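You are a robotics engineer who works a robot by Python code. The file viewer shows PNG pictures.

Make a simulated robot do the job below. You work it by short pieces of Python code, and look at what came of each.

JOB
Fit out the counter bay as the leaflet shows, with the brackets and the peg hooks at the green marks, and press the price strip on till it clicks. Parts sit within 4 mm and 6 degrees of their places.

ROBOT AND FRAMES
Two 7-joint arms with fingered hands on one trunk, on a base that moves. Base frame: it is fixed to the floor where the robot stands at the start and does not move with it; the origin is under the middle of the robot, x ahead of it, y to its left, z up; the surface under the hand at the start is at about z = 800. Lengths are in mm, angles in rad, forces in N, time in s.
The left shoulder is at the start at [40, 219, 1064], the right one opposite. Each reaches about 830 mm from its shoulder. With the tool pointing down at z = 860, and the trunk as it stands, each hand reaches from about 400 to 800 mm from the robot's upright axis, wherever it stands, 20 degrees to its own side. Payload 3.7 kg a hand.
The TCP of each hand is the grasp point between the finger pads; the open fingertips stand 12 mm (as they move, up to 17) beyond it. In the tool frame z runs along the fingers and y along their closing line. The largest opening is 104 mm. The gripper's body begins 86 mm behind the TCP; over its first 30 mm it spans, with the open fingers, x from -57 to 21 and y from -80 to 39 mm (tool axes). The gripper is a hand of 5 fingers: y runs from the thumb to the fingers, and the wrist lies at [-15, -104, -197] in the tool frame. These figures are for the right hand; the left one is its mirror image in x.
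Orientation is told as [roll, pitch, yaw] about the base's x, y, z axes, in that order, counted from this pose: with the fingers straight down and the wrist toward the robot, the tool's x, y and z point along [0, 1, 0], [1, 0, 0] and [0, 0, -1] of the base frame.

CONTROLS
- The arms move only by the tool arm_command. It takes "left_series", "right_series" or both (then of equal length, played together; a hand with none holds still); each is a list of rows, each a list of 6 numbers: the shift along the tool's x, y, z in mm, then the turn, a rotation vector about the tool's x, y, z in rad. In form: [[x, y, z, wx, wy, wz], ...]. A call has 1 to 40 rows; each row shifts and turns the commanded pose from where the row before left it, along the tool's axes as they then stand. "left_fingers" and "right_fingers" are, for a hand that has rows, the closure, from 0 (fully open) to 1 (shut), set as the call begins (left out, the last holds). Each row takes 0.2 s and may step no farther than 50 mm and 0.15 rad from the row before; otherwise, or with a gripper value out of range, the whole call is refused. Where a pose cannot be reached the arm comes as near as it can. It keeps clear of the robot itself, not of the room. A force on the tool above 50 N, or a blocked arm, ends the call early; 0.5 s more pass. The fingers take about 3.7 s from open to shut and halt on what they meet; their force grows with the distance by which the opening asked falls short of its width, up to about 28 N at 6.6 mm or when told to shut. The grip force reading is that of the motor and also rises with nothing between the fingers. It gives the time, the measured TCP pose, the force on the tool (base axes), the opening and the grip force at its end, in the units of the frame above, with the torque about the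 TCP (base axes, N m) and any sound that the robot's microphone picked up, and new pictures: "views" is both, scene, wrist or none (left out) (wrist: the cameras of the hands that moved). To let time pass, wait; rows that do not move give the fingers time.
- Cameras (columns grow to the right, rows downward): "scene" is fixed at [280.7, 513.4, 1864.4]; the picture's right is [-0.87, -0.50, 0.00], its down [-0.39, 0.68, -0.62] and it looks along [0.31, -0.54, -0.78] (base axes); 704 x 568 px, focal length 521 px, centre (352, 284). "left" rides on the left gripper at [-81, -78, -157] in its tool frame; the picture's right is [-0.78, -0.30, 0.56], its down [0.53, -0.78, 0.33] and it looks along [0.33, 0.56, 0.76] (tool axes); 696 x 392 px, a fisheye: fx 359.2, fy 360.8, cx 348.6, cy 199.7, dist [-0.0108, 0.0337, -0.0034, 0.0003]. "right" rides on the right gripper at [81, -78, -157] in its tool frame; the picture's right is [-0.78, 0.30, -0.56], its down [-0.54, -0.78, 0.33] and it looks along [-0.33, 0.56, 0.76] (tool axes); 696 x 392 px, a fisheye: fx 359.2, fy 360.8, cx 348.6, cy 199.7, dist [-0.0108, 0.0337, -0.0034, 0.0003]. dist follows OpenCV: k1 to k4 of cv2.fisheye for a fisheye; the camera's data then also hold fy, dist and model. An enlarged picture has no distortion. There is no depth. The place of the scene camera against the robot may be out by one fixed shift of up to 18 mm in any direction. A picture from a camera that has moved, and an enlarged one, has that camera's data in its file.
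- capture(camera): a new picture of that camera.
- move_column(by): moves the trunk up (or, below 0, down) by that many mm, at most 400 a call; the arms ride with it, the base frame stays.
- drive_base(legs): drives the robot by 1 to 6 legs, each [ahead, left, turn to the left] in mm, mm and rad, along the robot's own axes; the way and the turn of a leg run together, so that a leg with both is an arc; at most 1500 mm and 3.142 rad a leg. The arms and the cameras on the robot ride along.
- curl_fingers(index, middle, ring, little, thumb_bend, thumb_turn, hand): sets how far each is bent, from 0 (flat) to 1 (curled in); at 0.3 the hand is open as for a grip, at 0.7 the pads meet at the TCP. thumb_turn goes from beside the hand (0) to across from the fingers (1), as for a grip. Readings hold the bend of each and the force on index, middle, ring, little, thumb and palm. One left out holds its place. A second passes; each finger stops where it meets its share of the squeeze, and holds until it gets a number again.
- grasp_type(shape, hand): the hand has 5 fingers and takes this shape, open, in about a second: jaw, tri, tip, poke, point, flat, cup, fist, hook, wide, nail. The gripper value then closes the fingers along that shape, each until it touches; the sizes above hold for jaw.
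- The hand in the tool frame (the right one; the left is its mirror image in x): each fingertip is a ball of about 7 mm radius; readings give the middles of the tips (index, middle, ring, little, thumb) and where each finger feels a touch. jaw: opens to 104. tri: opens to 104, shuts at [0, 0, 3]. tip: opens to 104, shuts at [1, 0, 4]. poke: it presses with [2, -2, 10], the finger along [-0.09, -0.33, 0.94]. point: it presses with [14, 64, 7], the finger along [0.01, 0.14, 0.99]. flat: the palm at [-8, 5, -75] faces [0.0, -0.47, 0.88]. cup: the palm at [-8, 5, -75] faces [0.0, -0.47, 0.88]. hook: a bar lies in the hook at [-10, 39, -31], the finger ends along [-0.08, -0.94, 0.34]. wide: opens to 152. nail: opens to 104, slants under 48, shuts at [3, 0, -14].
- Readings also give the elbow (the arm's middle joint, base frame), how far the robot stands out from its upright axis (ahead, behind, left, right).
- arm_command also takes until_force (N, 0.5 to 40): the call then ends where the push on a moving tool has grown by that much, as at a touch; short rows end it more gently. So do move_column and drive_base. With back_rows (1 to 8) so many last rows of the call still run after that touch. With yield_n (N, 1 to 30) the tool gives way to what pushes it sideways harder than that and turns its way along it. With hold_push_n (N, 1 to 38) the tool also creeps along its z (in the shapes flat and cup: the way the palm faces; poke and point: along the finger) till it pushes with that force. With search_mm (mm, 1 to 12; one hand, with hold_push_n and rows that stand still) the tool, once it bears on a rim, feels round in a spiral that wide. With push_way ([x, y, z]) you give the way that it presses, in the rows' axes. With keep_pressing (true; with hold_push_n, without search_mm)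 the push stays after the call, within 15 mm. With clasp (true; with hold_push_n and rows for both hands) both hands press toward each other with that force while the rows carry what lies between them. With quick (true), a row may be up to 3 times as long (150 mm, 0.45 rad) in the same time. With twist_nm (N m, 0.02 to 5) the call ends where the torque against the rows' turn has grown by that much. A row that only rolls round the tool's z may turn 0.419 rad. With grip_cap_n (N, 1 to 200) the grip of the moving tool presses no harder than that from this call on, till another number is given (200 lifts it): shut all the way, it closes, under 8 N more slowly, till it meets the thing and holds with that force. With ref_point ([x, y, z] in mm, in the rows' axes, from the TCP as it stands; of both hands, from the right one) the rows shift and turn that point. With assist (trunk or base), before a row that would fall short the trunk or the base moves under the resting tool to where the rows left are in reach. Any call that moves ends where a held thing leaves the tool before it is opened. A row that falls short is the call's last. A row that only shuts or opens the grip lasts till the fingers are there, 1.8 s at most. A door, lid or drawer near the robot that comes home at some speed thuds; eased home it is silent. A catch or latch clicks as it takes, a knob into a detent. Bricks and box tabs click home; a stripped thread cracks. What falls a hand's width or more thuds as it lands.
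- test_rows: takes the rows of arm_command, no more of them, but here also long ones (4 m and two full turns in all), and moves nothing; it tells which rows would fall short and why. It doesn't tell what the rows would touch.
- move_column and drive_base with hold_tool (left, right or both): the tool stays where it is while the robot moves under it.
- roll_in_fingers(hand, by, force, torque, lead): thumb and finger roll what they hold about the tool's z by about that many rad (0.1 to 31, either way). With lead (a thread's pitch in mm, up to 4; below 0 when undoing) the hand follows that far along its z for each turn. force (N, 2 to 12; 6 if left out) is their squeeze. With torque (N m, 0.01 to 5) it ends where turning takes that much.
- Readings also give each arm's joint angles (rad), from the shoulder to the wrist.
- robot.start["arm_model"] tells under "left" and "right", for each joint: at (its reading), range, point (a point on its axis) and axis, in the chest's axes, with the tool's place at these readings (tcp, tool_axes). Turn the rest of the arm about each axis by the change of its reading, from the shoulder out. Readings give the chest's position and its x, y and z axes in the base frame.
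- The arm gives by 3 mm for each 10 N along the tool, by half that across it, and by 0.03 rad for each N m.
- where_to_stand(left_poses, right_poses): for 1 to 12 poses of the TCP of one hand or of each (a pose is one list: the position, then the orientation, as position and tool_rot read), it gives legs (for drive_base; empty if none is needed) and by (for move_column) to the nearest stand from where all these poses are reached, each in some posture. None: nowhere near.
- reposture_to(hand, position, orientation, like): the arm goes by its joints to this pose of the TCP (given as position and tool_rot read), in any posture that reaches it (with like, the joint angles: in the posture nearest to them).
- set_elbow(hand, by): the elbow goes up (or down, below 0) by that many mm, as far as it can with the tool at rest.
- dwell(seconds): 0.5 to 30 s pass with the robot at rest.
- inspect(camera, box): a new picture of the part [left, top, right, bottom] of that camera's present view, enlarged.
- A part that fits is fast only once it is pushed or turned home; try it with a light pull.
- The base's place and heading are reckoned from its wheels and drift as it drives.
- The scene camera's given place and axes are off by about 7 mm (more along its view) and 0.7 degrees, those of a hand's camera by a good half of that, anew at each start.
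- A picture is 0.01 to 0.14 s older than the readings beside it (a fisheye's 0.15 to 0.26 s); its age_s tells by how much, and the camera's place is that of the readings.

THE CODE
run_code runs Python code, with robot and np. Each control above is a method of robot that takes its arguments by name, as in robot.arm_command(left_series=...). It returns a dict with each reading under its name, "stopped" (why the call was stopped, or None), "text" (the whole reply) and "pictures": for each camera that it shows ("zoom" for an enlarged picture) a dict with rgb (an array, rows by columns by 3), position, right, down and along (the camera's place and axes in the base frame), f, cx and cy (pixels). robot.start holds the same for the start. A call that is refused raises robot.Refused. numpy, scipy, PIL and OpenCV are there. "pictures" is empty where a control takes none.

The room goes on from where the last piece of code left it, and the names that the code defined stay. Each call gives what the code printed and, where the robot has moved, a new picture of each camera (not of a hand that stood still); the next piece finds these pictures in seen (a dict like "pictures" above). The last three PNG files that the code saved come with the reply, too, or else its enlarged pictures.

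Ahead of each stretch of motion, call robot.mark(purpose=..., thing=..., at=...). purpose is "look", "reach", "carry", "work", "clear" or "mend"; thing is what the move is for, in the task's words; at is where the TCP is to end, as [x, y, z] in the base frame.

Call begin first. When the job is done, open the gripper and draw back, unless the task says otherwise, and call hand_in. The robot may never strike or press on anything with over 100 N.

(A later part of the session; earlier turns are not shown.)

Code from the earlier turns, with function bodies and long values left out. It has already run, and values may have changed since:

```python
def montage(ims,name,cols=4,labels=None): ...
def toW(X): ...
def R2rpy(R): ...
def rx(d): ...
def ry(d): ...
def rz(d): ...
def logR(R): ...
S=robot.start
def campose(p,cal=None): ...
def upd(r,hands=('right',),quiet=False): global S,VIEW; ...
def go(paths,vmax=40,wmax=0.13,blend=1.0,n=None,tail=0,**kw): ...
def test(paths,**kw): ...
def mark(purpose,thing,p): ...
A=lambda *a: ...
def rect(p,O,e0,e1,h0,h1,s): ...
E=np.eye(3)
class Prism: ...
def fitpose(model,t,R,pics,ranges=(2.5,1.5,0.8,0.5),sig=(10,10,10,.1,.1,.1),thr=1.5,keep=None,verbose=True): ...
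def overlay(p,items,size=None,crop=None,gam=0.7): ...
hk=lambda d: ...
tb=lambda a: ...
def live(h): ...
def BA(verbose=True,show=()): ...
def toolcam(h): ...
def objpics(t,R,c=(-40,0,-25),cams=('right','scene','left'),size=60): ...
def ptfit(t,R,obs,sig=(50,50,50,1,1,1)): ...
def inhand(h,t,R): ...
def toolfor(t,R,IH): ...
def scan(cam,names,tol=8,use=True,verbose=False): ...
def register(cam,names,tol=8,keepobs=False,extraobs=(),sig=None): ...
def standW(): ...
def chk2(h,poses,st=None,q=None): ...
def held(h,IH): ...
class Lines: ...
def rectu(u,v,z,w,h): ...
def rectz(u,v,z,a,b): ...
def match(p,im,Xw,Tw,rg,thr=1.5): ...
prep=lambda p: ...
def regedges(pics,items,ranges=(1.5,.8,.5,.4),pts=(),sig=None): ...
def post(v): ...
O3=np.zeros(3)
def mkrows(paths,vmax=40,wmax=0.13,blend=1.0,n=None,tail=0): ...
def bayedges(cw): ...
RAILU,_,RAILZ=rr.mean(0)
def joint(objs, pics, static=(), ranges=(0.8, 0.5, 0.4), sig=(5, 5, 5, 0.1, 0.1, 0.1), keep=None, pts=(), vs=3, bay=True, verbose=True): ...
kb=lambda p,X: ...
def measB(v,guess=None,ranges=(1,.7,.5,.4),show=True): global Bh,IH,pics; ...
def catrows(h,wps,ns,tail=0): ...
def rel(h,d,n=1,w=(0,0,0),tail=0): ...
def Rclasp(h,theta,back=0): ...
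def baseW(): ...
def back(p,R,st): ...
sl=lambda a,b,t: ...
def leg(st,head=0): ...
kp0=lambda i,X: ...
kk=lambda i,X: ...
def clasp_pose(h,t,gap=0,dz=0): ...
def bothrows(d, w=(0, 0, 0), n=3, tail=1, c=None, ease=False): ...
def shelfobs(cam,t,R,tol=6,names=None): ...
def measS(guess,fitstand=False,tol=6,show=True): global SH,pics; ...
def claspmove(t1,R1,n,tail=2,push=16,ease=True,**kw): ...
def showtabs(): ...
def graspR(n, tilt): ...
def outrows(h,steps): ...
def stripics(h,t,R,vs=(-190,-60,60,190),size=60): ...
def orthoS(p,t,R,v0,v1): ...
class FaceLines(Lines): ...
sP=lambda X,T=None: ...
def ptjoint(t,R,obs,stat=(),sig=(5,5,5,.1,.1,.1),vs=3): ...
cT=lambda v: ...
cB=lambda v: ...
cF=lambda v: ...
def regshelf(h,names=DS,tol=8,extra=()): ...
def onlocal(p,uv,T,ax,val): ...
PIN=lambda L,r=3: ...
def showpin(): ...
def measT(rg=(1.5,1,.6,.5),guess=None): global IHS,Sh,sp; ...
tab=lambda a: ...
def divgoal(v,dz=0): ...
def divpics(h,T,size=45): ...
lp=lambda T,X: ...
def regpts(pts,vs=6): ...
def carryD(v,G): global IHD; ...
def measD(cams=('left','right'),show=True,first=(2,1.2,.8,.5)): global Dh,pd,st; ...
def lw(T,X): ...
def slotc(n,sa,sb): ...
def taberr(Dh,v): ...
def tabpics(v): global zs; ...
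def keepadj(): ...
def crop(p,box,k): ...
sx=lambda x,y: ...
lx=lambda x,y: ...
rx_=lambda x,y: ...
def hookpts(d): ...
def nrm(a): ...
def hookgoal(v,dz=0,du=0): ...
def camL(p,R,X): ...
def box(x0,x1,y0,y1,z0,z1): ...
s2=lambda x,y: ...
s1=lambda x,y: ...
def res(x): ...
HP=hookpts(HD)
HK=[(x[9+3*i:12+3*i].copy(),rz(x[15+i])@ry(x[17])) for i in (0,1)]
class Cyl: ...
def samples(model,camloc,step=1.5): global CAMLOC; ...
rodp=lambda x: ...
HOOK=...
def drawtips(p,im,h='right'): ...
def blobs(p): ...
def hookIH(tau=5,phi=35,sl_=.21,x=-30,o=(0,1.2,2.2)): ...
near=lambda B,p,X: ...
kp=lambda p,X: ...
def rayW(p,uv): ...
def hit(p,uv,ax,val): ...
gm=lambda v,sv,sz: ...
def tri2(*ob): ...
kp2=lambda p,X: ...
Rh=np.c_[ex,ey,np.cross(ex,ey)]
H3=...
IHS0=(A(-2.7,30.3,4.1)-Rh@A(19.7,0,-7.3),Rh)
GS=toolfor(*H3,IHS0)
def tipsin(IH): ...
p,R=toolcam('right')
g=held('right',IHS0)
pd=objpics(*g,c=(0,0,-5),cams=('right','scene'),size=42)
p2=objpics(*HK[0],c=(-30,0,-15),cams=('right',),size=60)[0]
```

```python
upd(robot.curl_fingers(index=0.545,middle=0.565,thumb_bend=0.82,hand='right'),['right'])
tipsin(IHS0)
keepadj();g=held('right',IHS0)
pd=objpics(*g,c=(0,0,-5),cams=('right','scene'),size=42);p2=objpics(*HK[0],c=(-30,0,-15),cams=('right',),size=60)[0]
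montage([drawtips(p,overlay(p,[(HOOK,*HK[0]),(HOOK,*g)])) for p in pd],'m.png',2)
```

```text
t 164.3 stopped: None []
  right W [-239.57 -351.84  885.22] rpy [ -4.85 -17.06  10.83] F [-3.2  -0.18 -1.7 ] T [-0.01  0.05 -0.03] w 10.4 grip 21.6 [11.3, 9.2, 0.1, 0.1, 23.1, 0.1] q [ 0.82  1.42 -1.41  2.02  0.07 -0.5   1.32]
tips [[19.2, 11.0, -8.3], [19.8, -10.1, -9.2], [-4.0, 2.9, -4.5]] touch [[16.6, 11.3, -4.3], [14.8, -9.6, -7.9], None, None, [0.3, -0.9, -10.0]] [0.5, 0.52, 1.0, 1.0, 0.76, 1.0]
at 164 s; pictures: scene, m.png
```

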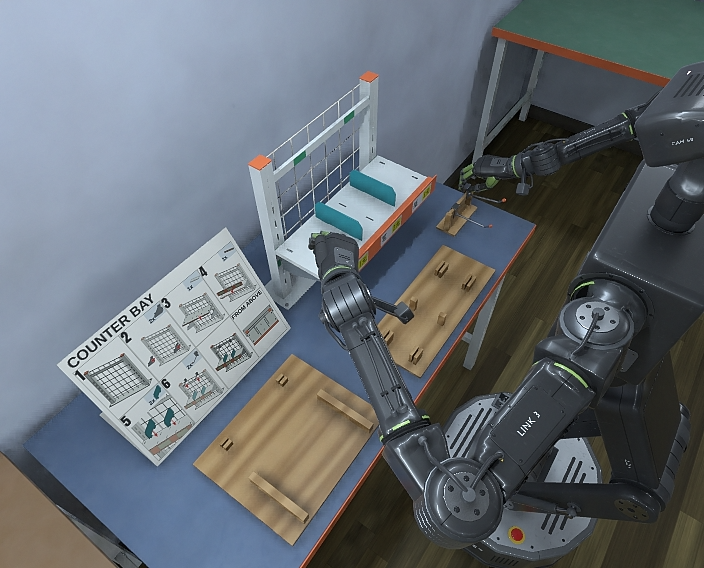

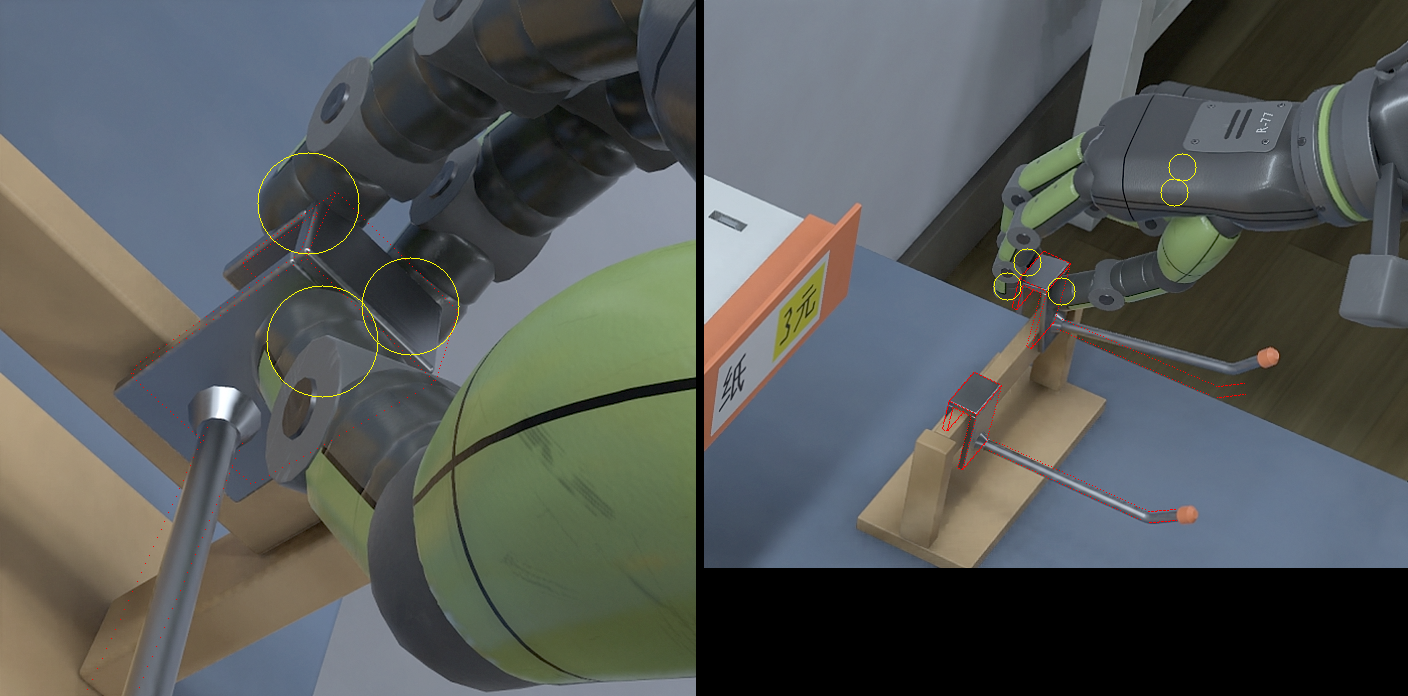

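```python
upd(robot.arm_command(right_series=rel('right',(-1.5,0,1),2,tail=1),grip_cap_n=9),['right'])
tipsin(IHS0)
keepadj();g=held('right',IHS0)
pd=objpics(*g,c=(0,0,-5),cams=('right','scene'),size=42);p2=objpics(*HK[0],c=(-30,0,-15),cams=('right',),size=60)[0]
montage([drawtips(p,overlay(p,[(HOOK,*HK[0]),(HOOK,*g)])) for p in pd],'m.png',2)
```

```text
t 165.1 stopped: None ["right joints allow a turn about the tool's z of: [2.269, -0.175]"]
  right W [-241.2  -352.77  887.12] rpy [ -5.08 -17.12  11.  ] F [-0.65  0.54 -1.2 ] T [-0.04 -0.   -0.03] w 11.0 grip 13.7 [7.7, 5.5, 0.0, 0.0, 13.7, 0.0] q [ 0.82  1.43 -1.41  2.03  0.07 -0.51  1.33]
tips [[19.2, 11.0, -8.3], [19.8, -10.1, -9.2], [-3.6, 3.6, -4.2]] touch [[16.3, 11.1, -4.8], [14.5, -9.3, -8.1], None, None, [-0.1, 1.8, -8.3]] [0.5, 0.52, 1.0, 1.0, 0.77, 1.0]
at 165 s; pictures: scene, m.png
```

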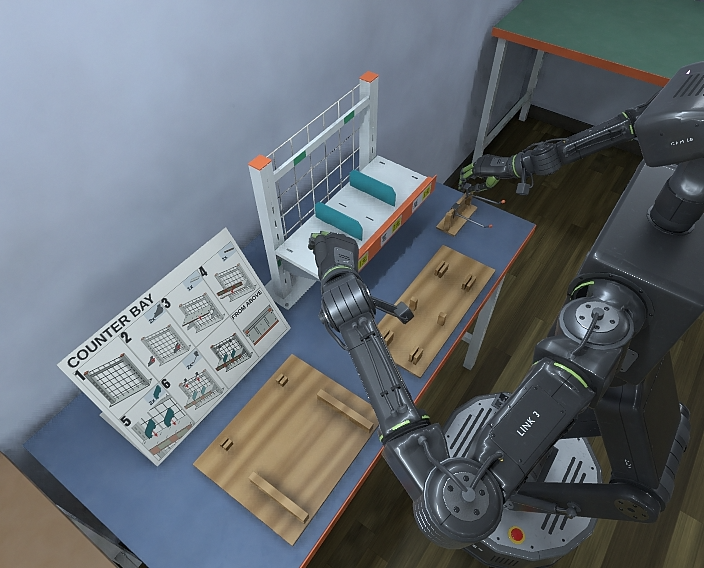

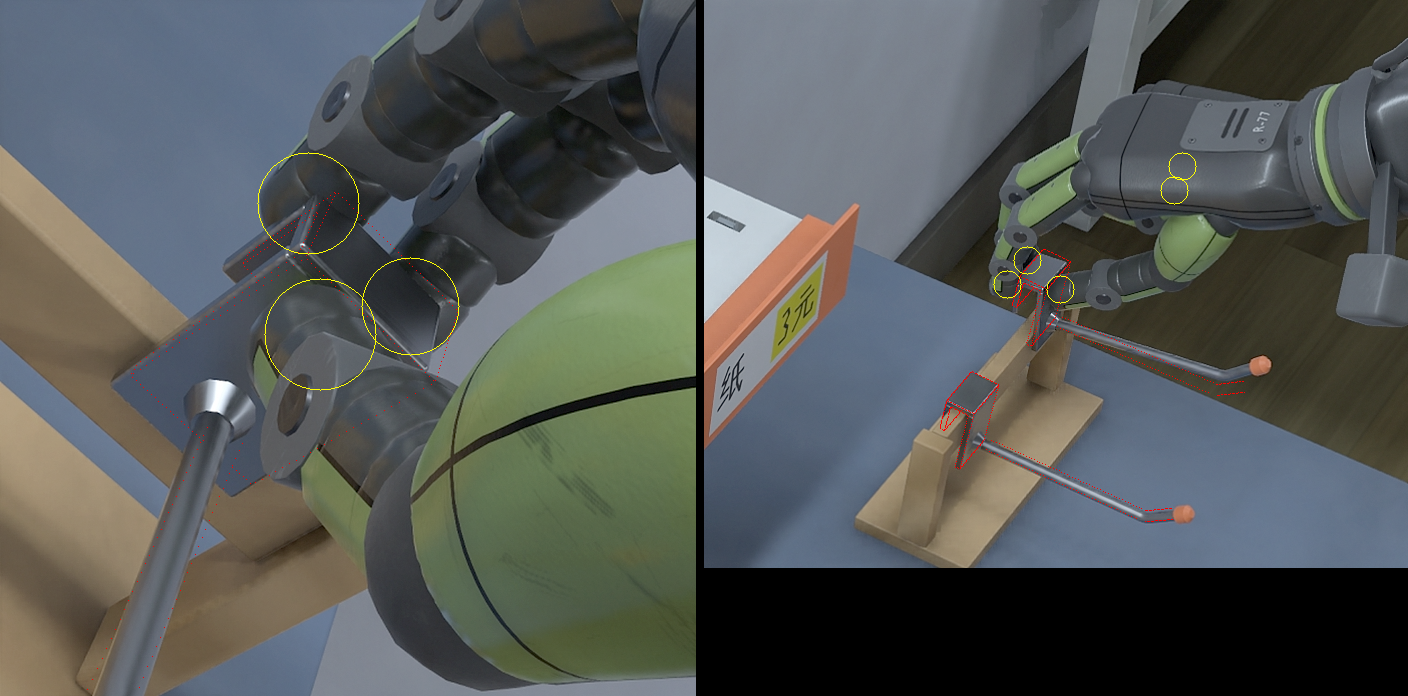

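```python
joint([],[p2],static=[(HOOK,*HK[0])],bay=False,ranges=(1,.6,.4))
obs=[(pd[0],HP[n],uv) for n,uv in [('BL',(316,197)),('BR',(447,306)),('FR',(431,373)),('FL',(298,250)),('fL',(111,385)),('fR',(232,496)),('bL',(224,268))]]+[(pd[1],HP['tip'],(1260-704,365.5))]
H4=ptfit(*g,obs)
H4=joint([(HOOK,*H4)],[pd[0],p2,pd[1]],static=[(HOOK,*HK[0])],bay=False,ranges=(.4,.3),sig=(2,2,2,.03,.02,.02))[0]
IHS=inhand('right',*H4);tipsin(IHS)
montage([drawtips(p,overlay(p,[(HOOK,*HK[0]),(HOOK,*H4)])) for p in pd],'m.png',2)
def hookgoal(v,dz=0,du=0,pitch=-1.0): return A(RAILU-3.2+du,v,1189.5+dz),ry(pitch)
HV=toolfor(*hookgoal(89,42,-12),IHS);print(HV[0],np.degrees(R2rpy(HV[1])))
p,R=toolcam('right')
path=[(p+A(-8,0,45),R),(A(-255,-325,1060),R),(A(-190,-170,1215),sl(R,HV[1],.5)),(A(-75,40,1238),HV[1]),HV]
chk2('right',path+[toolfor(*hookgoal(89,20),IHS),toolfor(*hookgoal(89,0),IHS)])
test({'right':path+[toolfor(*hookgoal(89,20),IHS),toolfor(*hookgoal(89,0),IHS)]})
```

```text
[(('right', 83), array([ 0.86, -3.35,  1.75]), array([ 0.16, -0.  ,  0.01]))]
   [('r', -1, 156, 0.38)]
pt res [ 2.1 -5.8 -9.7  2.3 -5.7 -0.1 -0.1  0.4 -0.1  2.6  1.7  0.3  1.6 -7.2  0.6 -0.4]
obj [-223.89 -345.98  898.42] [0.69 4.78 0.22] moved [ 0.34  0.04 -0.1 ] [-0.17  0.17 -0.63]
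   [(('right', 83), array([ 0.26, -3.18,  2.71]), array([0.25, 0.09, 0.03]))]
   [('r', 0, 120, 0.72), ('r', 0, 29, 0.4), ('r', -1, 156, 0.43), ('s', 0, 200, 0.64)]
tips [[18.8, 10.0, -5.1], [19.4, -11.1, -5.6], [-4.4, 2.8, -4.0]] touch [[15.4, 10.2, -2.1], [13.9, -10.3, -5.3], None, None, [-0.4, 0.9, -7.5]] [0.5, 0.52, 1.0, 1.0, 0.77, 1.0]
[ -24.34   85.34 1219.53] [ -6.9  -22.98  11.35]
[-243. -350.  932.] [ 0.81  1.5  -1.29  2.12  0.28 -0.54  1.16] err 0.0 0.000 margin 0.39 elbow [-625. -528. 1204.] wrist [-400. -377. 1090.]
[-255. -325. 1060.] [ 1.02  1.6  -1.06  2.32  0.84 -0.8   0.82] err 0.0 0.000 margin 0.20 elbow [-645. -530. 1231.] wrist [-412. -353. 1217.]
[-190. -170. 1215.] [ 1.66  0.9  -1.16  2.13  0.98 -1.47  0.94] err 0.0 0.000 margin 0.38 elbow [-448. -451. 1253.] wrist [-354. -197. 1365.]
[ -75.   40. 1238.] [ 1.8   0.17 -1.39  1.4   0.8  -1.37  1.03] err 0.0 0.000 margin 0.58 elbow [-349. -250. 1303.] wrist [-247.   14. 1379.]
[ -24.   85. 1220.] [ 1.77 -0.04 -1.41  1.03  0.77 -1.22  0.93] err 0.0 0.000 margin 0.37 elbow [-346. -183. 1292.] wrist [-196.   60. 1361.]
[ -12.   85. 1198.] [ 1.72 -0.05 -1.4   0.99  0.73 -1.18  0.92] err 0.0 0.000 margin 0.35 elbow [-344. -179. 1277.] wrist [-184.   60. 1339.]
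[ -12.   85. 1178.] [ 1.68 -0.04 -1.4   1.02  0.68 -1.18  0.95] err 0.0 0.000 margin 0.36 elbow [-341. -181. 1263.] wrist [-184.   60. 1319.]
every row is in reach
right fingertips at the last pose, as now bent (base frame): [[850.0, -179.0, 1183.0], [848.0, -199.0, 1183.0], [787.0, -211.0, 1233.0], [788.0, -222.0, 1238.0], [826.0, -185.0, 1184.0]]
at 165 s; pictures: scene, m.png
```

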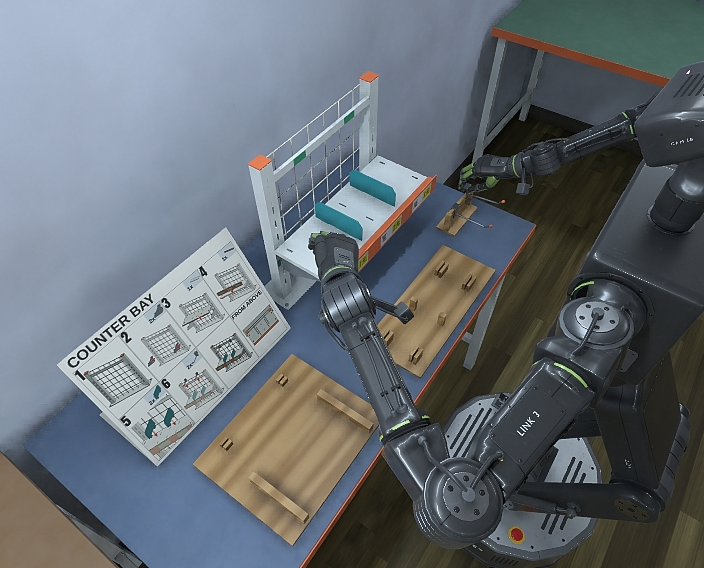

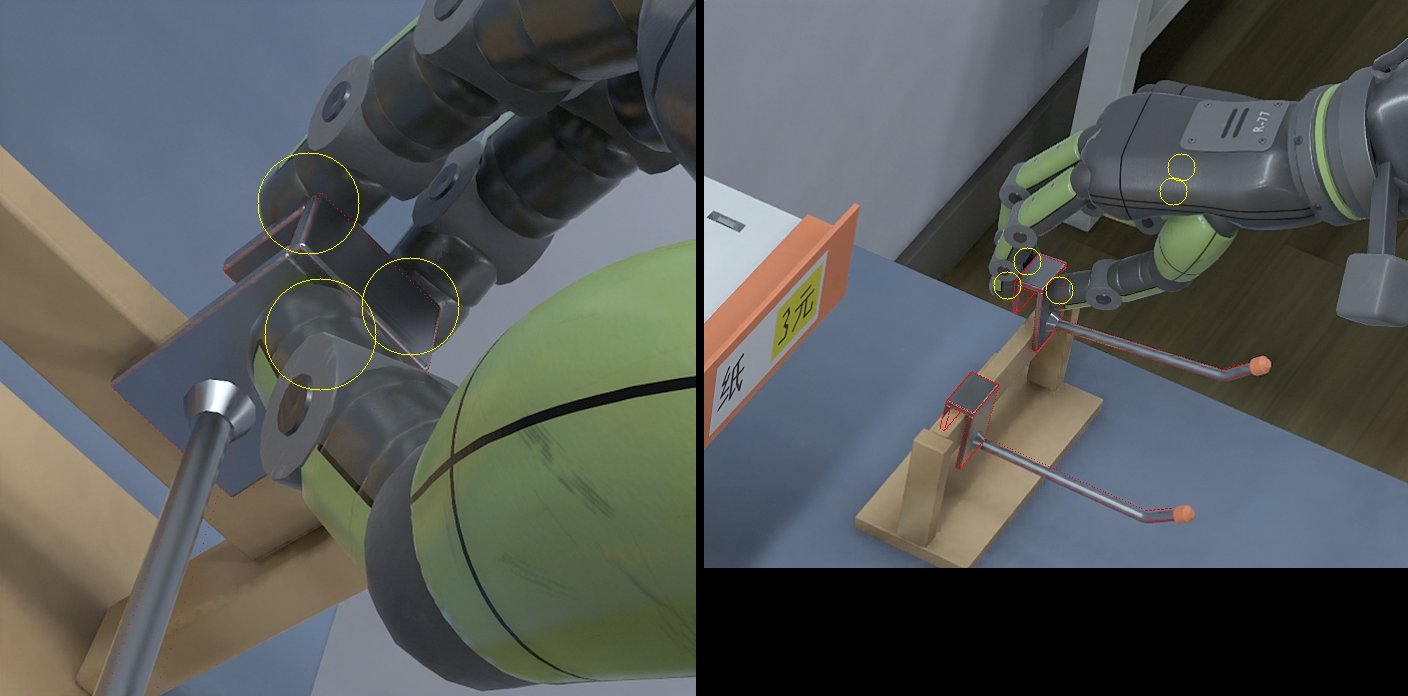

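```python
t0=S['time_s'];IHa=IHS
upd(robot.arm_command(right_series=rel('right',(-3,0,22),3,tail=1)),['right'])
keepadj()
def fitH(IH,cams=('right',),show=True):
    global pd
    g=held('right',IH)
    pd=objpics(*g,c=(0,0,-12),cams=('right',),size=30)+objpics(*g,c=(-45,0,-25),cams=('right',),size=42)
    H=fitpose(HOOK,*g,pd,ranges=(1.2,.8,.5,.3),sig=(3,3,3,.05,.05,.05),keep=lambda i,X:(X[:,1]>6)|(X[:,2]>-1)|(X[:,2]<-22)&(X[:,1]>-11))
    I2=inhand('right',*H);print('shift of grip centre',(lw(I2,(7,0,-5))-lw(IH,(7,0,-5)))@IH[1],np.degrees(logR(IH[1].T@I2[1])))
    tipsin(I2)
    if show: montage([drawtips(p,overlay(p,[(HOOK,*H)])) for p in pd],'m.png',2)
    return I2
IHS=fitH(IHS);print(S['time_s']-t0)
```

```text
t 166.1 stopped: None ["right joints allow a turn about the tool's z of: [2.269, -0.175]"]
  right W [-243.88 -351.86  909.22] rpy [ -5.08 -17.12  11.  ] F [ 0.41 -0.06 -1.  ] T [-0.01 -0.01  0.02] w 10.9 grip 13.5 [7.4, 5.6, 0.1, 0.1, 13.0, 0.0] q [ 0.85  1.47 -1.4   2.08  0.16 -0.52  1.25]
fit t [-230.01 -344.89  922.29] rpy [1.36 4.4  0.82] moved [-2.38  1.27  2.26] [ 0.72 -0.38  0.47] [('right', 129, 0.93), ('right', 111, 0.5)]
shift of grip centre [-2.52  1.43  2.09] [ 0.68 -0.38  0.53]
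tips [[21.4, 8.4, -7.4], [22.1, -12.0, -7.8], [-2.2, 0.2, -7.0]] touch [[18.2, 8.8, -3.3], [16.6, -11.8, -7.2], None, None, [1.7, -1.1, -8.7]] [0.5, 0.52, 1.0, 1.0, 0.78, 1.0]
1.0
at 166 s; pictures: scene, right, m.png
```

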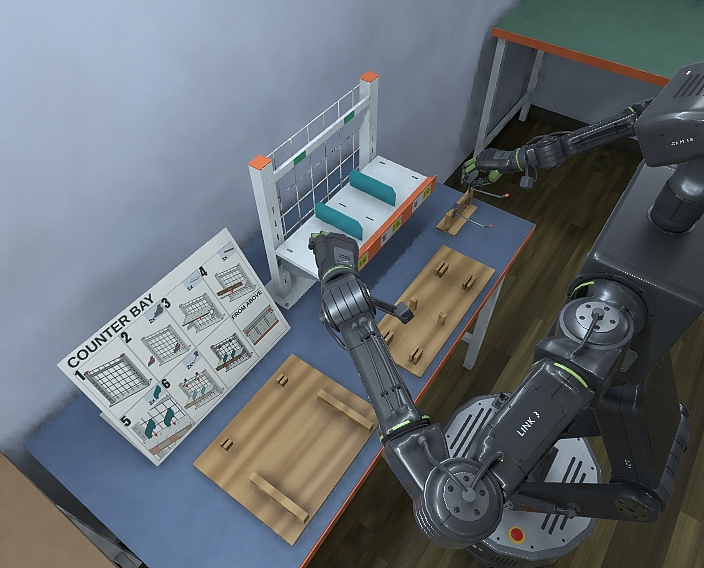

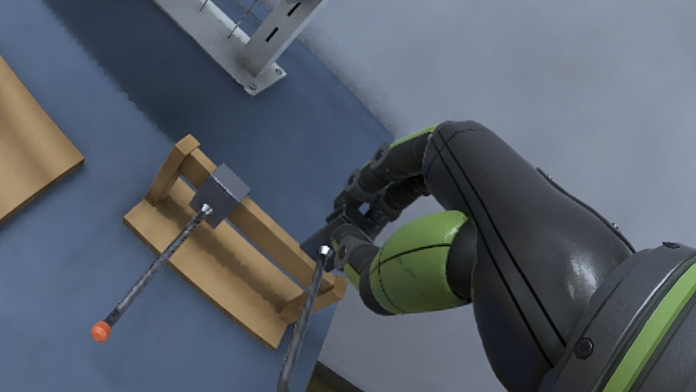

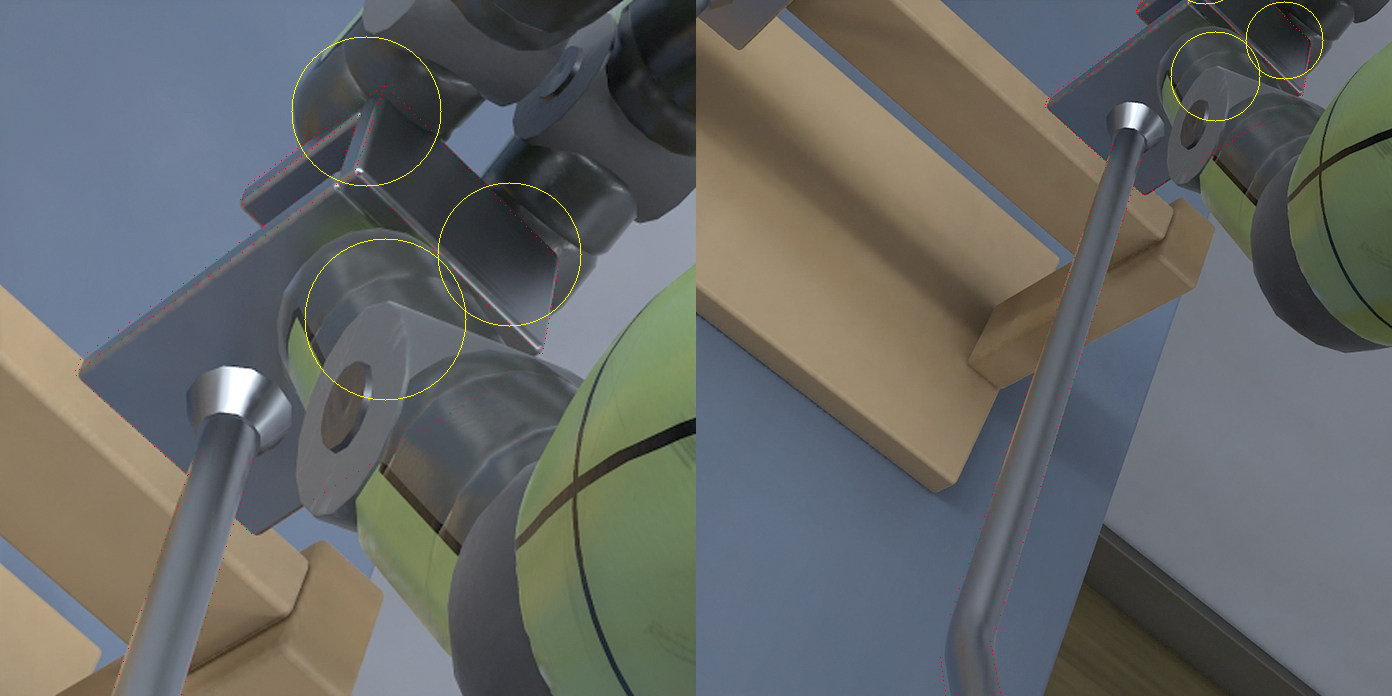

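```python
IHS=IHa
HV=toolfor(*hookgoal(89.5,30,-9),IHS);p,R=toolcam('right')
path=[(A(-255,-330,1050),R),(A(-185,-185,1195),sl(R,HV[1],.6)),(A(-70,50,1222),HV[1]),HV]
mark('carry','peg hook',toolfor(*hookgoal(90),IHS)[0])
go({'right':path},vmax=42,wmax=0.13,blend=0.9,tail=2)
tipsin(IHS)
keepadj();g=held('right',IHS)
RAIL=[Prism([(RAILU,1167.1),(RAILU+7.8,1167.1),(RAILU+7.8,1187.1),(RAILU,1187.1)],1,-172,172)]
def railpics(g,v):
    global pd
    pd=objpics(*g,c=(3,0,-22),cams=('right','left','scene'),size=42)+objpics(O3,E,c=(0,v+55,1180),cams=('right',),size=60)
    montage([overlay(p,[(HOOK,*g),(bayedges(O3+A(-300,0,1200)),O3,E)]) for p in pd],'m.png',2)
railpics(g,90)
```

```text
t 171.0 stopped: None ["right joints allow a turn about the tool's z of: [0.698, -1.222]"]
  right W [ -24.79   83.11 1207.08] rpy [ -6.86 -22.62  11.18] F [ 0.16  0.42 -0.6 ] T [-0.    0.02  0.  ] w 10.9 grip 13.6 [7.5, 5.6, 0.0, 0.1, 13.1, 0.0] q [ 1.69 -0.03 -1.31  1.06  0.67 -1.26  0.9 ]
   err [-3.45 -2.74 -0.45] [-0.03  0.36 -0.16]
tips [[18.8, 10.0, -5.1], [19.7, -10.3, -5.7], [-4.7, 1.5, -4.9]] touch [[14.7, 11.0, -0.8], [14.7, -10.7, -4.7], None, None, [-0.8, 0.4, -6.8]] [0.5, 0.52, 1.0, 1.0, 0.78, 1.0]
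at 171 s; pictures: scene, right, m.png
```

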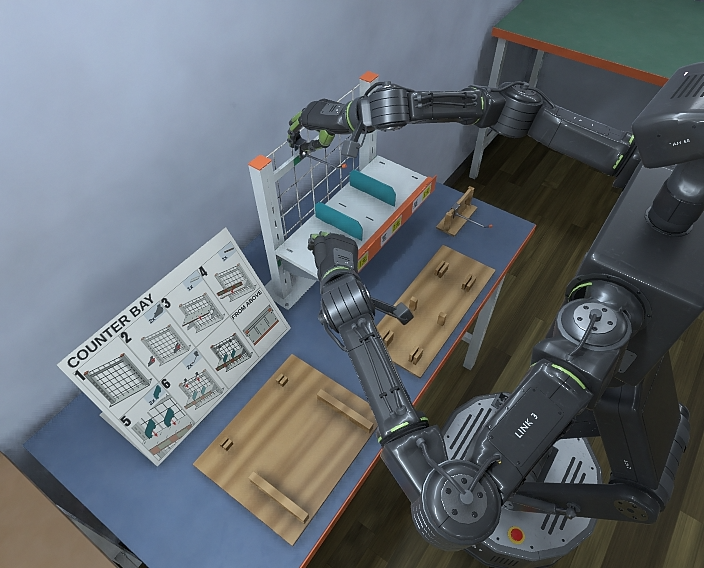

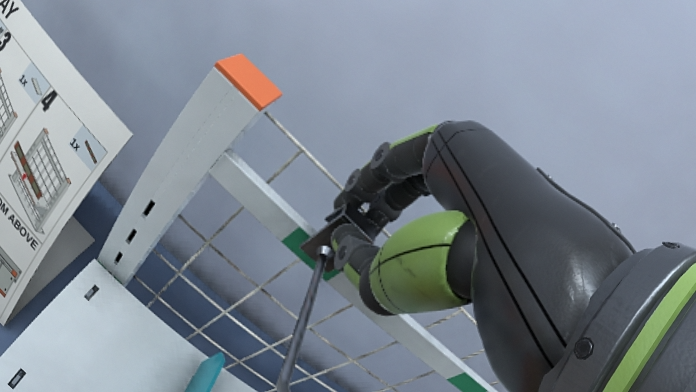

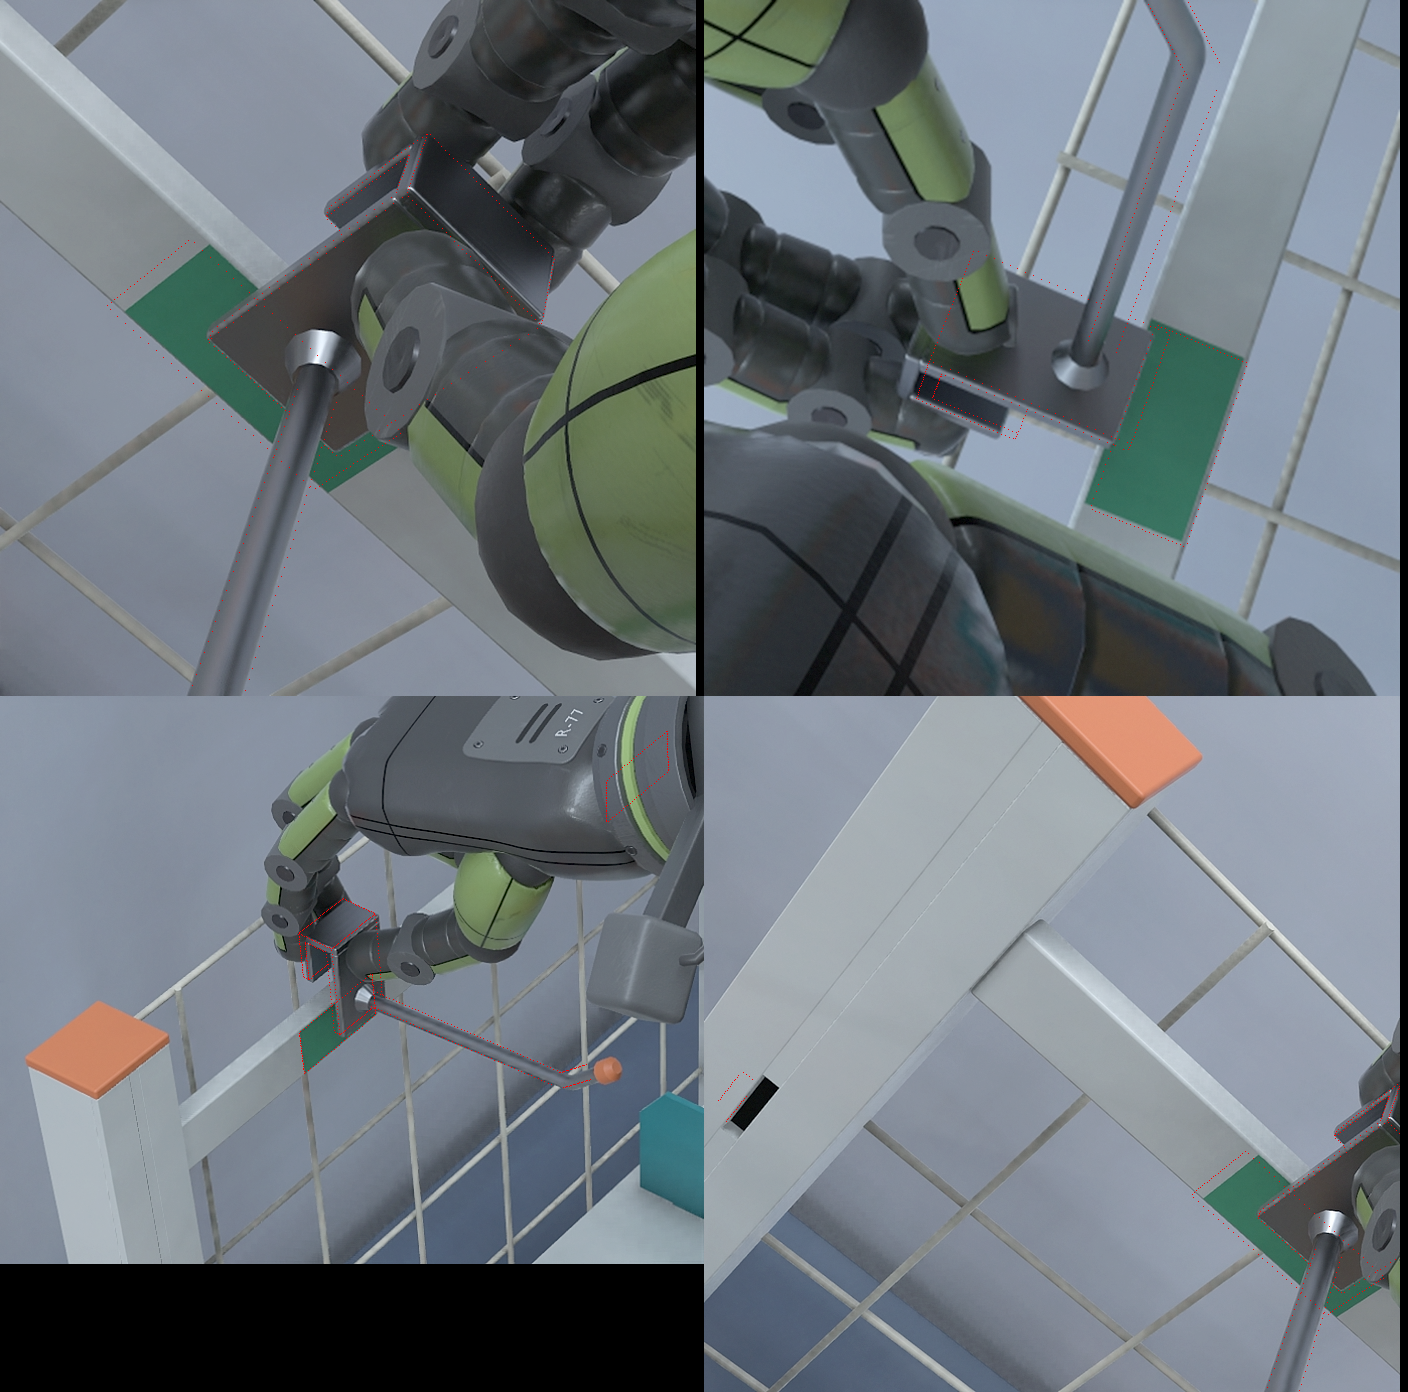

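```python
pr=objpics(O3,E,c=(0,-70,1178),cams=('right',),size=45)+objpics(O3,E,c=(0,-100,1178),cams=('left',),size=45)+objpics(O3,E,c=(0,190,1070),cams=('right',),size=55)
stt=[(gm(90,1,1),pd[0],(211,245)),(gm(90,1,-1),pd[0],(125,311)),(gm(90,-1,-1),pd[0],(329,492)),(gm(90,-1,1),pd[1],(451,318)),(gm(90,-1,-1),pd[1],(541,358)),(gm(90,1,-1),pd[1],(477,541)),(gm(90,1,1),pd[1],(381,503))]
stt=[(X,p_,np.array(uv)) for X,p_,uv in stt]
obs=[(pd[0],HP[n],uv) for n,uv in [('BL',(423,133)),('BR',(556,258)),('FR',(544,322)),('fL',(207,336)),('fR',(333,455))]]+[(pd[1],HP[n],uv) for n,uv in [('FL',(201,360)),('fL',(408,443)),('fR',(446,328)),('bL',(295,438))]]+[(pd[2],HP['tip'],(608,375))]
H5=ptjoint(*g,obs,stt);print(H5[0])
H5=joint([(HOOK,*H5)],pd+pr,static=[],pts=stt,bay=True,ranges=(.8,.5,.4),sig=(2,2,2,.03,.02,.02))[0]
montage([overlay(p,[(HOOK,*H5),(RAIL,O3,E),(bayedges(toW(campose(p)[0])),O3,E)]) for p in pd],'m.png',2)
IHS=inhand('right',*H5);tipsin(IHS)
print('rail back',hit(pd[0],(30,0),2,1187.1),hit(pd[0],(283,259),2,1187.1),hit(pd[3],(341,224),2,1187.1))
print('wire',tri2((pd[3],(565,233)),(pd[2],(179,292))))
```

```text
pt res 6.5
[ -13.5    93.13 1221.76]
obj [ -13.17   92.81 1221.8 ] [ 0.65  0.19 -0.35] moved [ 0.34 -0.32  0.04] [ 0.46  0.17 -0.3 ]
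   [(('left', 85), array([-0.36,  1.1 ,  1.91]), array([-0.25, -0.09, -0.1 ])), (('right', 85), array([-0.72, -4.1 , -0.46]), array([ 0.3 , -0.18, -0.12]))]
   [('r', 0, 148, 0.94), ('r', -1, 41, 1.0), ('l', 0, 139, 1.1), ('l', -1, 40, 0.25), ('s', 0, 161, 1.22), ('r', 0, 94, 0.81), ('r', -1, 58, 0.46), ('r', -1, 43, 0.31), ('l', 0, 13, 1.03), ('l', -1, 39, 0.26), ('r', -1, 68, 0.35)]
tips [[19.9, 9.2, -6.4], [20.9, -11.2, -6.7], [-3.6, 0.5, -6.5]] touch [[15.7, 10.2, -2.1], [15.9, -11.6, -5.7], None, None, [0.4, -0.6, -8.3]] [0.5, 0.52, 1.0, 1.0, 0.78, 1.0]
rail back [  12.45  148.44 1187.1 ] [   8.62   99.92 1187.1 ] [   8.6   171.27 1187.1 ]
wire [  26.11  139.34 1211.61]
at 171 s; pictures: m.png
```

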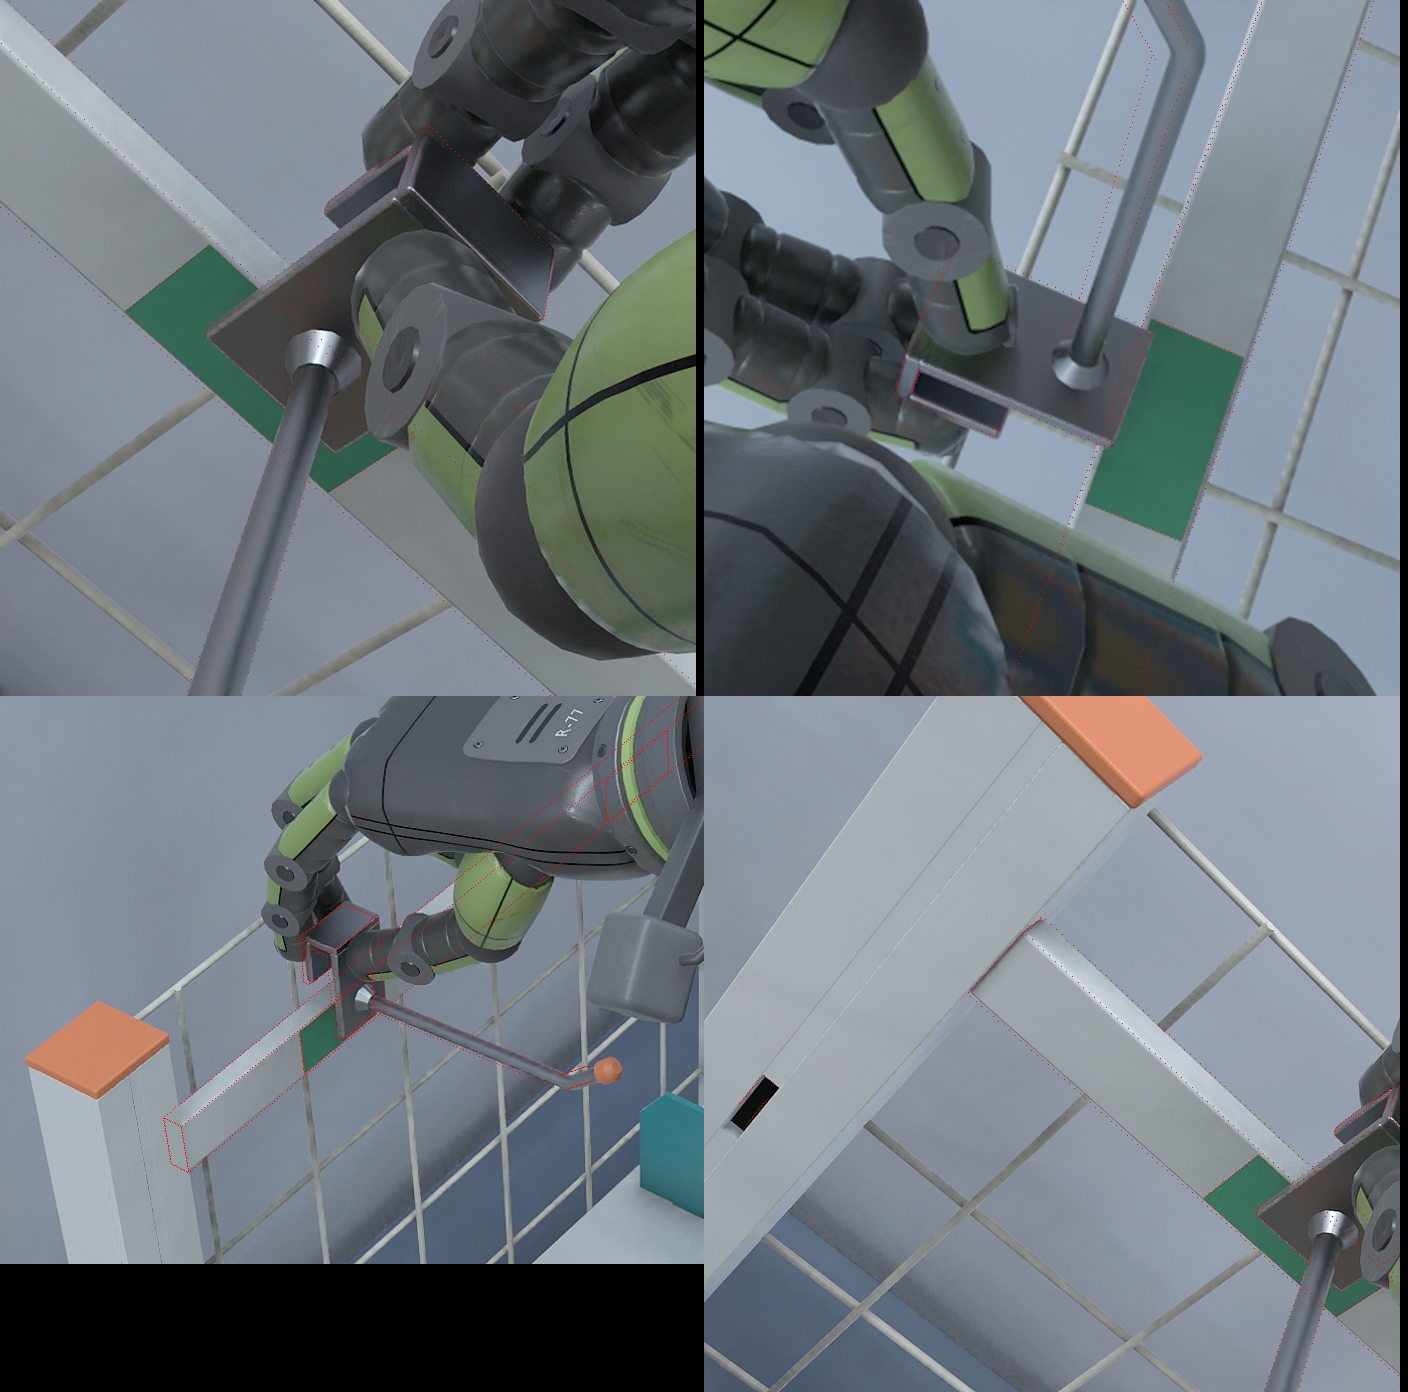

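```python
SAD=[HOOK[0]]
kS=lambda p,X:(X[:,1]>6)|(X[:,2]>-1)|(X[:,2]<-22)
H5s=joint([(SAD,*H5)],pd+pr,static=[],pts=stt,bay=True,ranges=(.6,.4,.3),sig=(2,2,2,.03,.05,.05),keep=kS)[0]
pt_=objpics(*g,c=(-92,0,-18),cams=('right','left'),size=25)
montage([overlay(p,[(SAD,*H5s)]) for p in pd[:2]]+[p['rgb'] for p in pt_],'m.png',2)
b=tri2((pd[1],(486,58)),(pd[2],(570,386)));print('bend',(b-H5s[0])@H5s[1],b)
Bl=blobs(pt_[1]);print(Bl)
for bb in Bl: t_=tri2((pt_[1],bb),(pd[2],(608,375)));print('tip',(t_-H5s[0])@H5s[1],t_)
b=tri2((pd[1],(377,364)),(pd[2],(364,302)),(pd[0],(324,362)));print('base',(b-H5s[0])@H5s[1],b)
```

```text
obj [ -13.2    92.79 1221.76] [ 0.4  -0.35  0.55] moved [-0.03 -0.02 -0.04] [-0.25 -0.54  0.9 ]
   [(('left', 85), array([-0.21,  1.29,  2.12]), array([-0.22, -0.12, -0.09])), (('right', 85), array([-0.84, -4.13, -0.37]), array([ 0.28, -0.17, -0.1 ]))]
   [('r', 0, 112, 0.44), ('r', -1, 39, 0.53), ('l', 0, 103, 0.77), ('l', -1, 40, 0.28), ('s', 0, 85, 0.99), ('r', 0, 77, 0.54), ('r', -1, 60, 0.52), ('r', -1, 31, 0.13), ('l', -1, 40, 0.3), ('r', -1, 69, 0.29)]
bend [-86.73  -0.85 -23.38] [ -99.77   91.27 1197.84]
[array([318.99, 292.36])]
tip [-103.18   -0.5   -10.78] [-116.29   91.37 1210.34]
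base [ -0.6  -0.2 -26.3] [ -13.64   92.76 1195.45]
at 171 s; pictures: m.png
```

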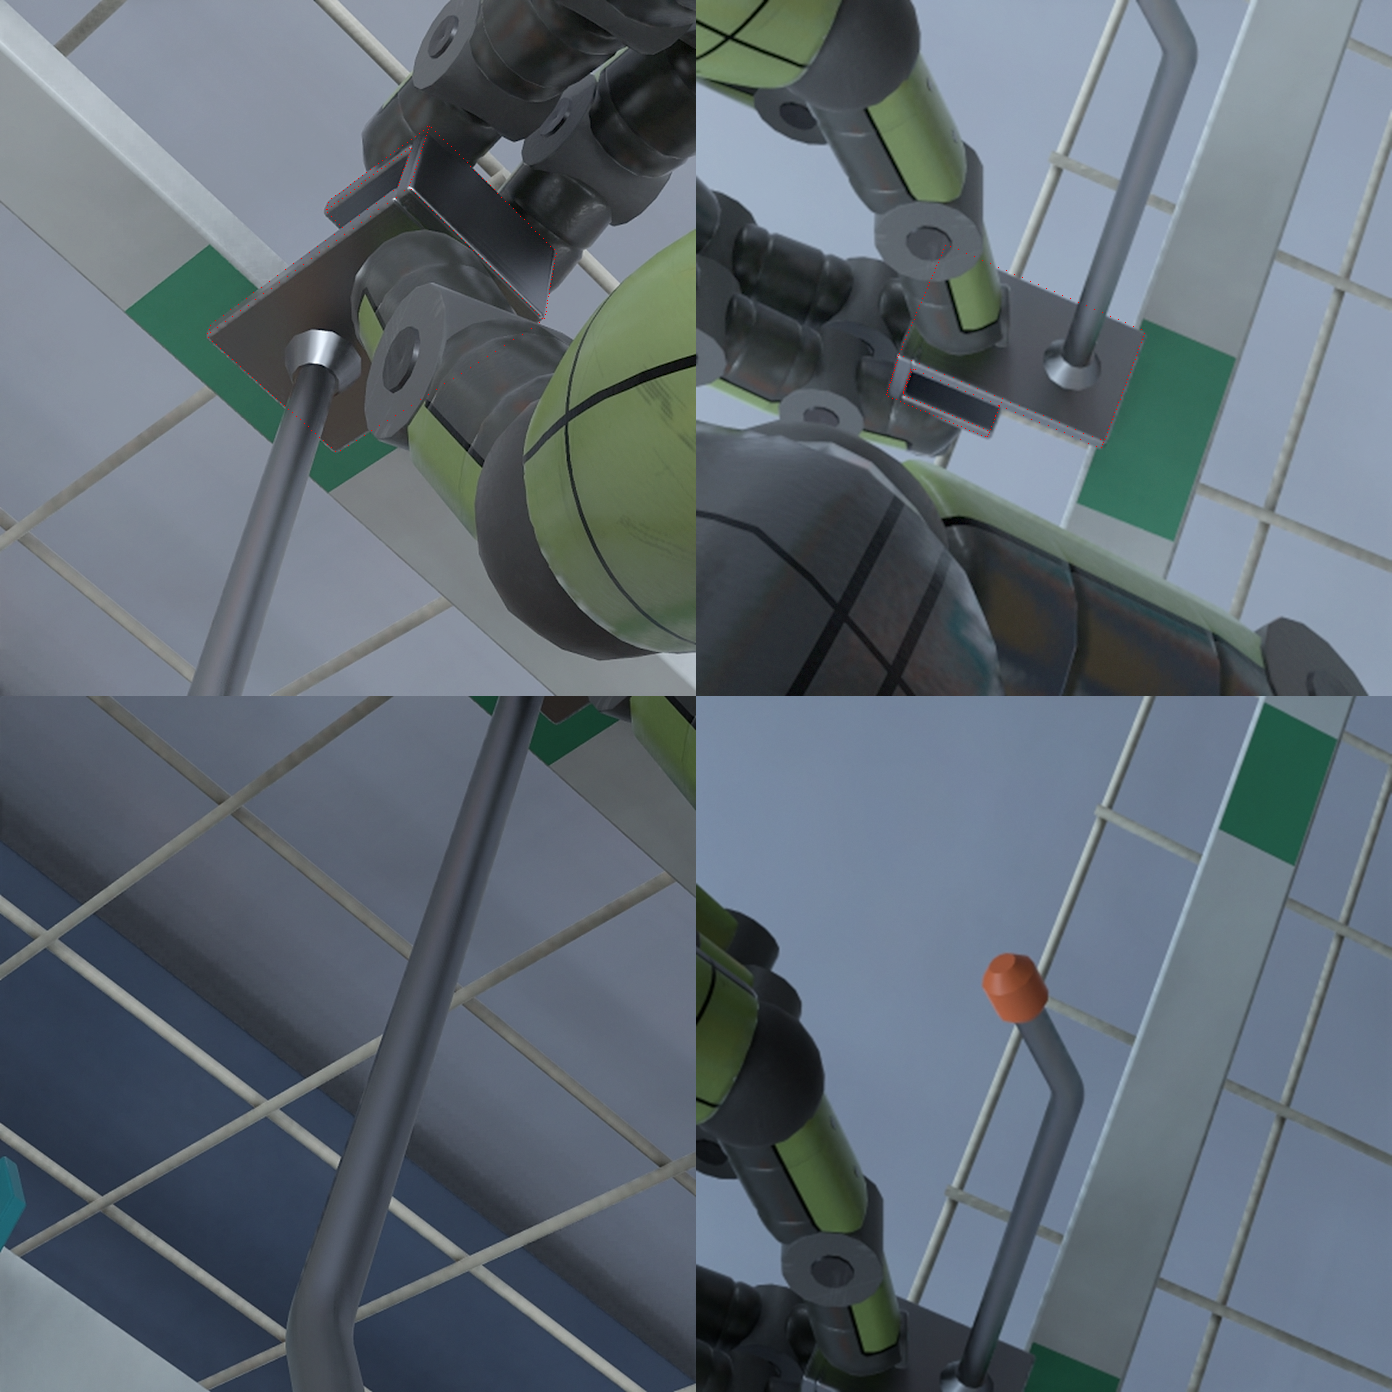

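```python
H5=(A(-13.2,92.8,1221.6),rz(.7)@ry(-.7)@rx(.4));IHS=inhand('right',*H5)
def hookgoal(v,dz=0,du=0,pitch=-0.3): return A(-2.1+du,v,1189.5+dz),ry(pitch)
Ts=[toolfor(*hookgoal(89.5,22,-2),IHS),toolfor(*hookgoal(89.5,18.5,0),IHS)]
upd(robot.arm_command(right_series=catrows('right',Ts,[2,1],tail=2)),['right'])
keepadj();g=held('right',IHS);print(g[0])
def measH(v,g):
    global pd
    pd=objpics(*g,c=(3,0,-22),cams=('right','left','scene'),size=36)+objpics(O3,E,c=(0,v+55,1180),cams=('right',),size=60)
    pr=objpics(O3,E,c=(0,-v+(20 if v>0 else 0),1178),cams=('right',),size=45)+objpics(O3,E,c=(0,-v,1178),cams=('left',),size=45)+(objpics(O3,E,c=(0,190,1070),cams=('right',),size=55) if v>0 else [])
    joint([],pd+pr,bay=True,ranges=(2.5,1.5,.8,.5),verbose=False)
    g=held('right',IHS);print('guess',g[0])
    H=joint([(SAD,*g)],pd+pr,bay=True,ranges=(.8,.5,.4,.3),sig=(2,2,2,.01,.01,.01),keep=kS)[0]
    montage([overlay(p,[(HOOK,*H),(RAIL,O3,E),(bayedges(toW(campose(p)[0])),O3,E)]) for p in pd[:3]],'m.png',2)
    return H
H6=measH(90,g)
```

```text
t 172.3 stopped: None ["right joints allow a turn about the tool's z of: [0.698, -1.047]"]
  right W [ -14.73   80.07 1195.48] rpy [ -7.15 -22.39  10.61] F [-2.72 -2.15  2.  ] T [ 0.04 -0.15 -0.1 ] w 11.4 grip 12.5 [5.5, 8.8, 0.1, 0.0, 9.7, 0.0] q [ 1.73 -0.04 -1.42  1.01  0.74 -1.2   0.94]
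[  -1.59   89.48 1210.7 ]
guess [  -4.15   88.1  1210.35]
obj [  -4.38   88.12 1210.29] [ 0.56 -0.89 -0.77] moved [-0.23  0.03 -0.06] [ 0.19 -0.01 -0.99]
   [(('left', 86), array([-1.34,  1.35,  2.47]), array([-0.25,  0.01,  0.17])), (('right', 86), array([-1.  , -0.92, -2.08]), array([ 0.53, -0.01,  0.13]))]
   [('r', 0, 112, 0.59), ('r', -1, 37, 0.38), ('l', 0, 75, 1.04), ('l', -1, 41, 0.23), ('s', 0, 120, 0.49), ('r', 0, 90, 0.53), ('r', -1, 56, 0.23), ('r', -1, 44, 1.5), ('l', -1, 51, 0.25), ('r', -1, 79, 0.49)]
at 172 s; pictures: scene, right, m.png
```

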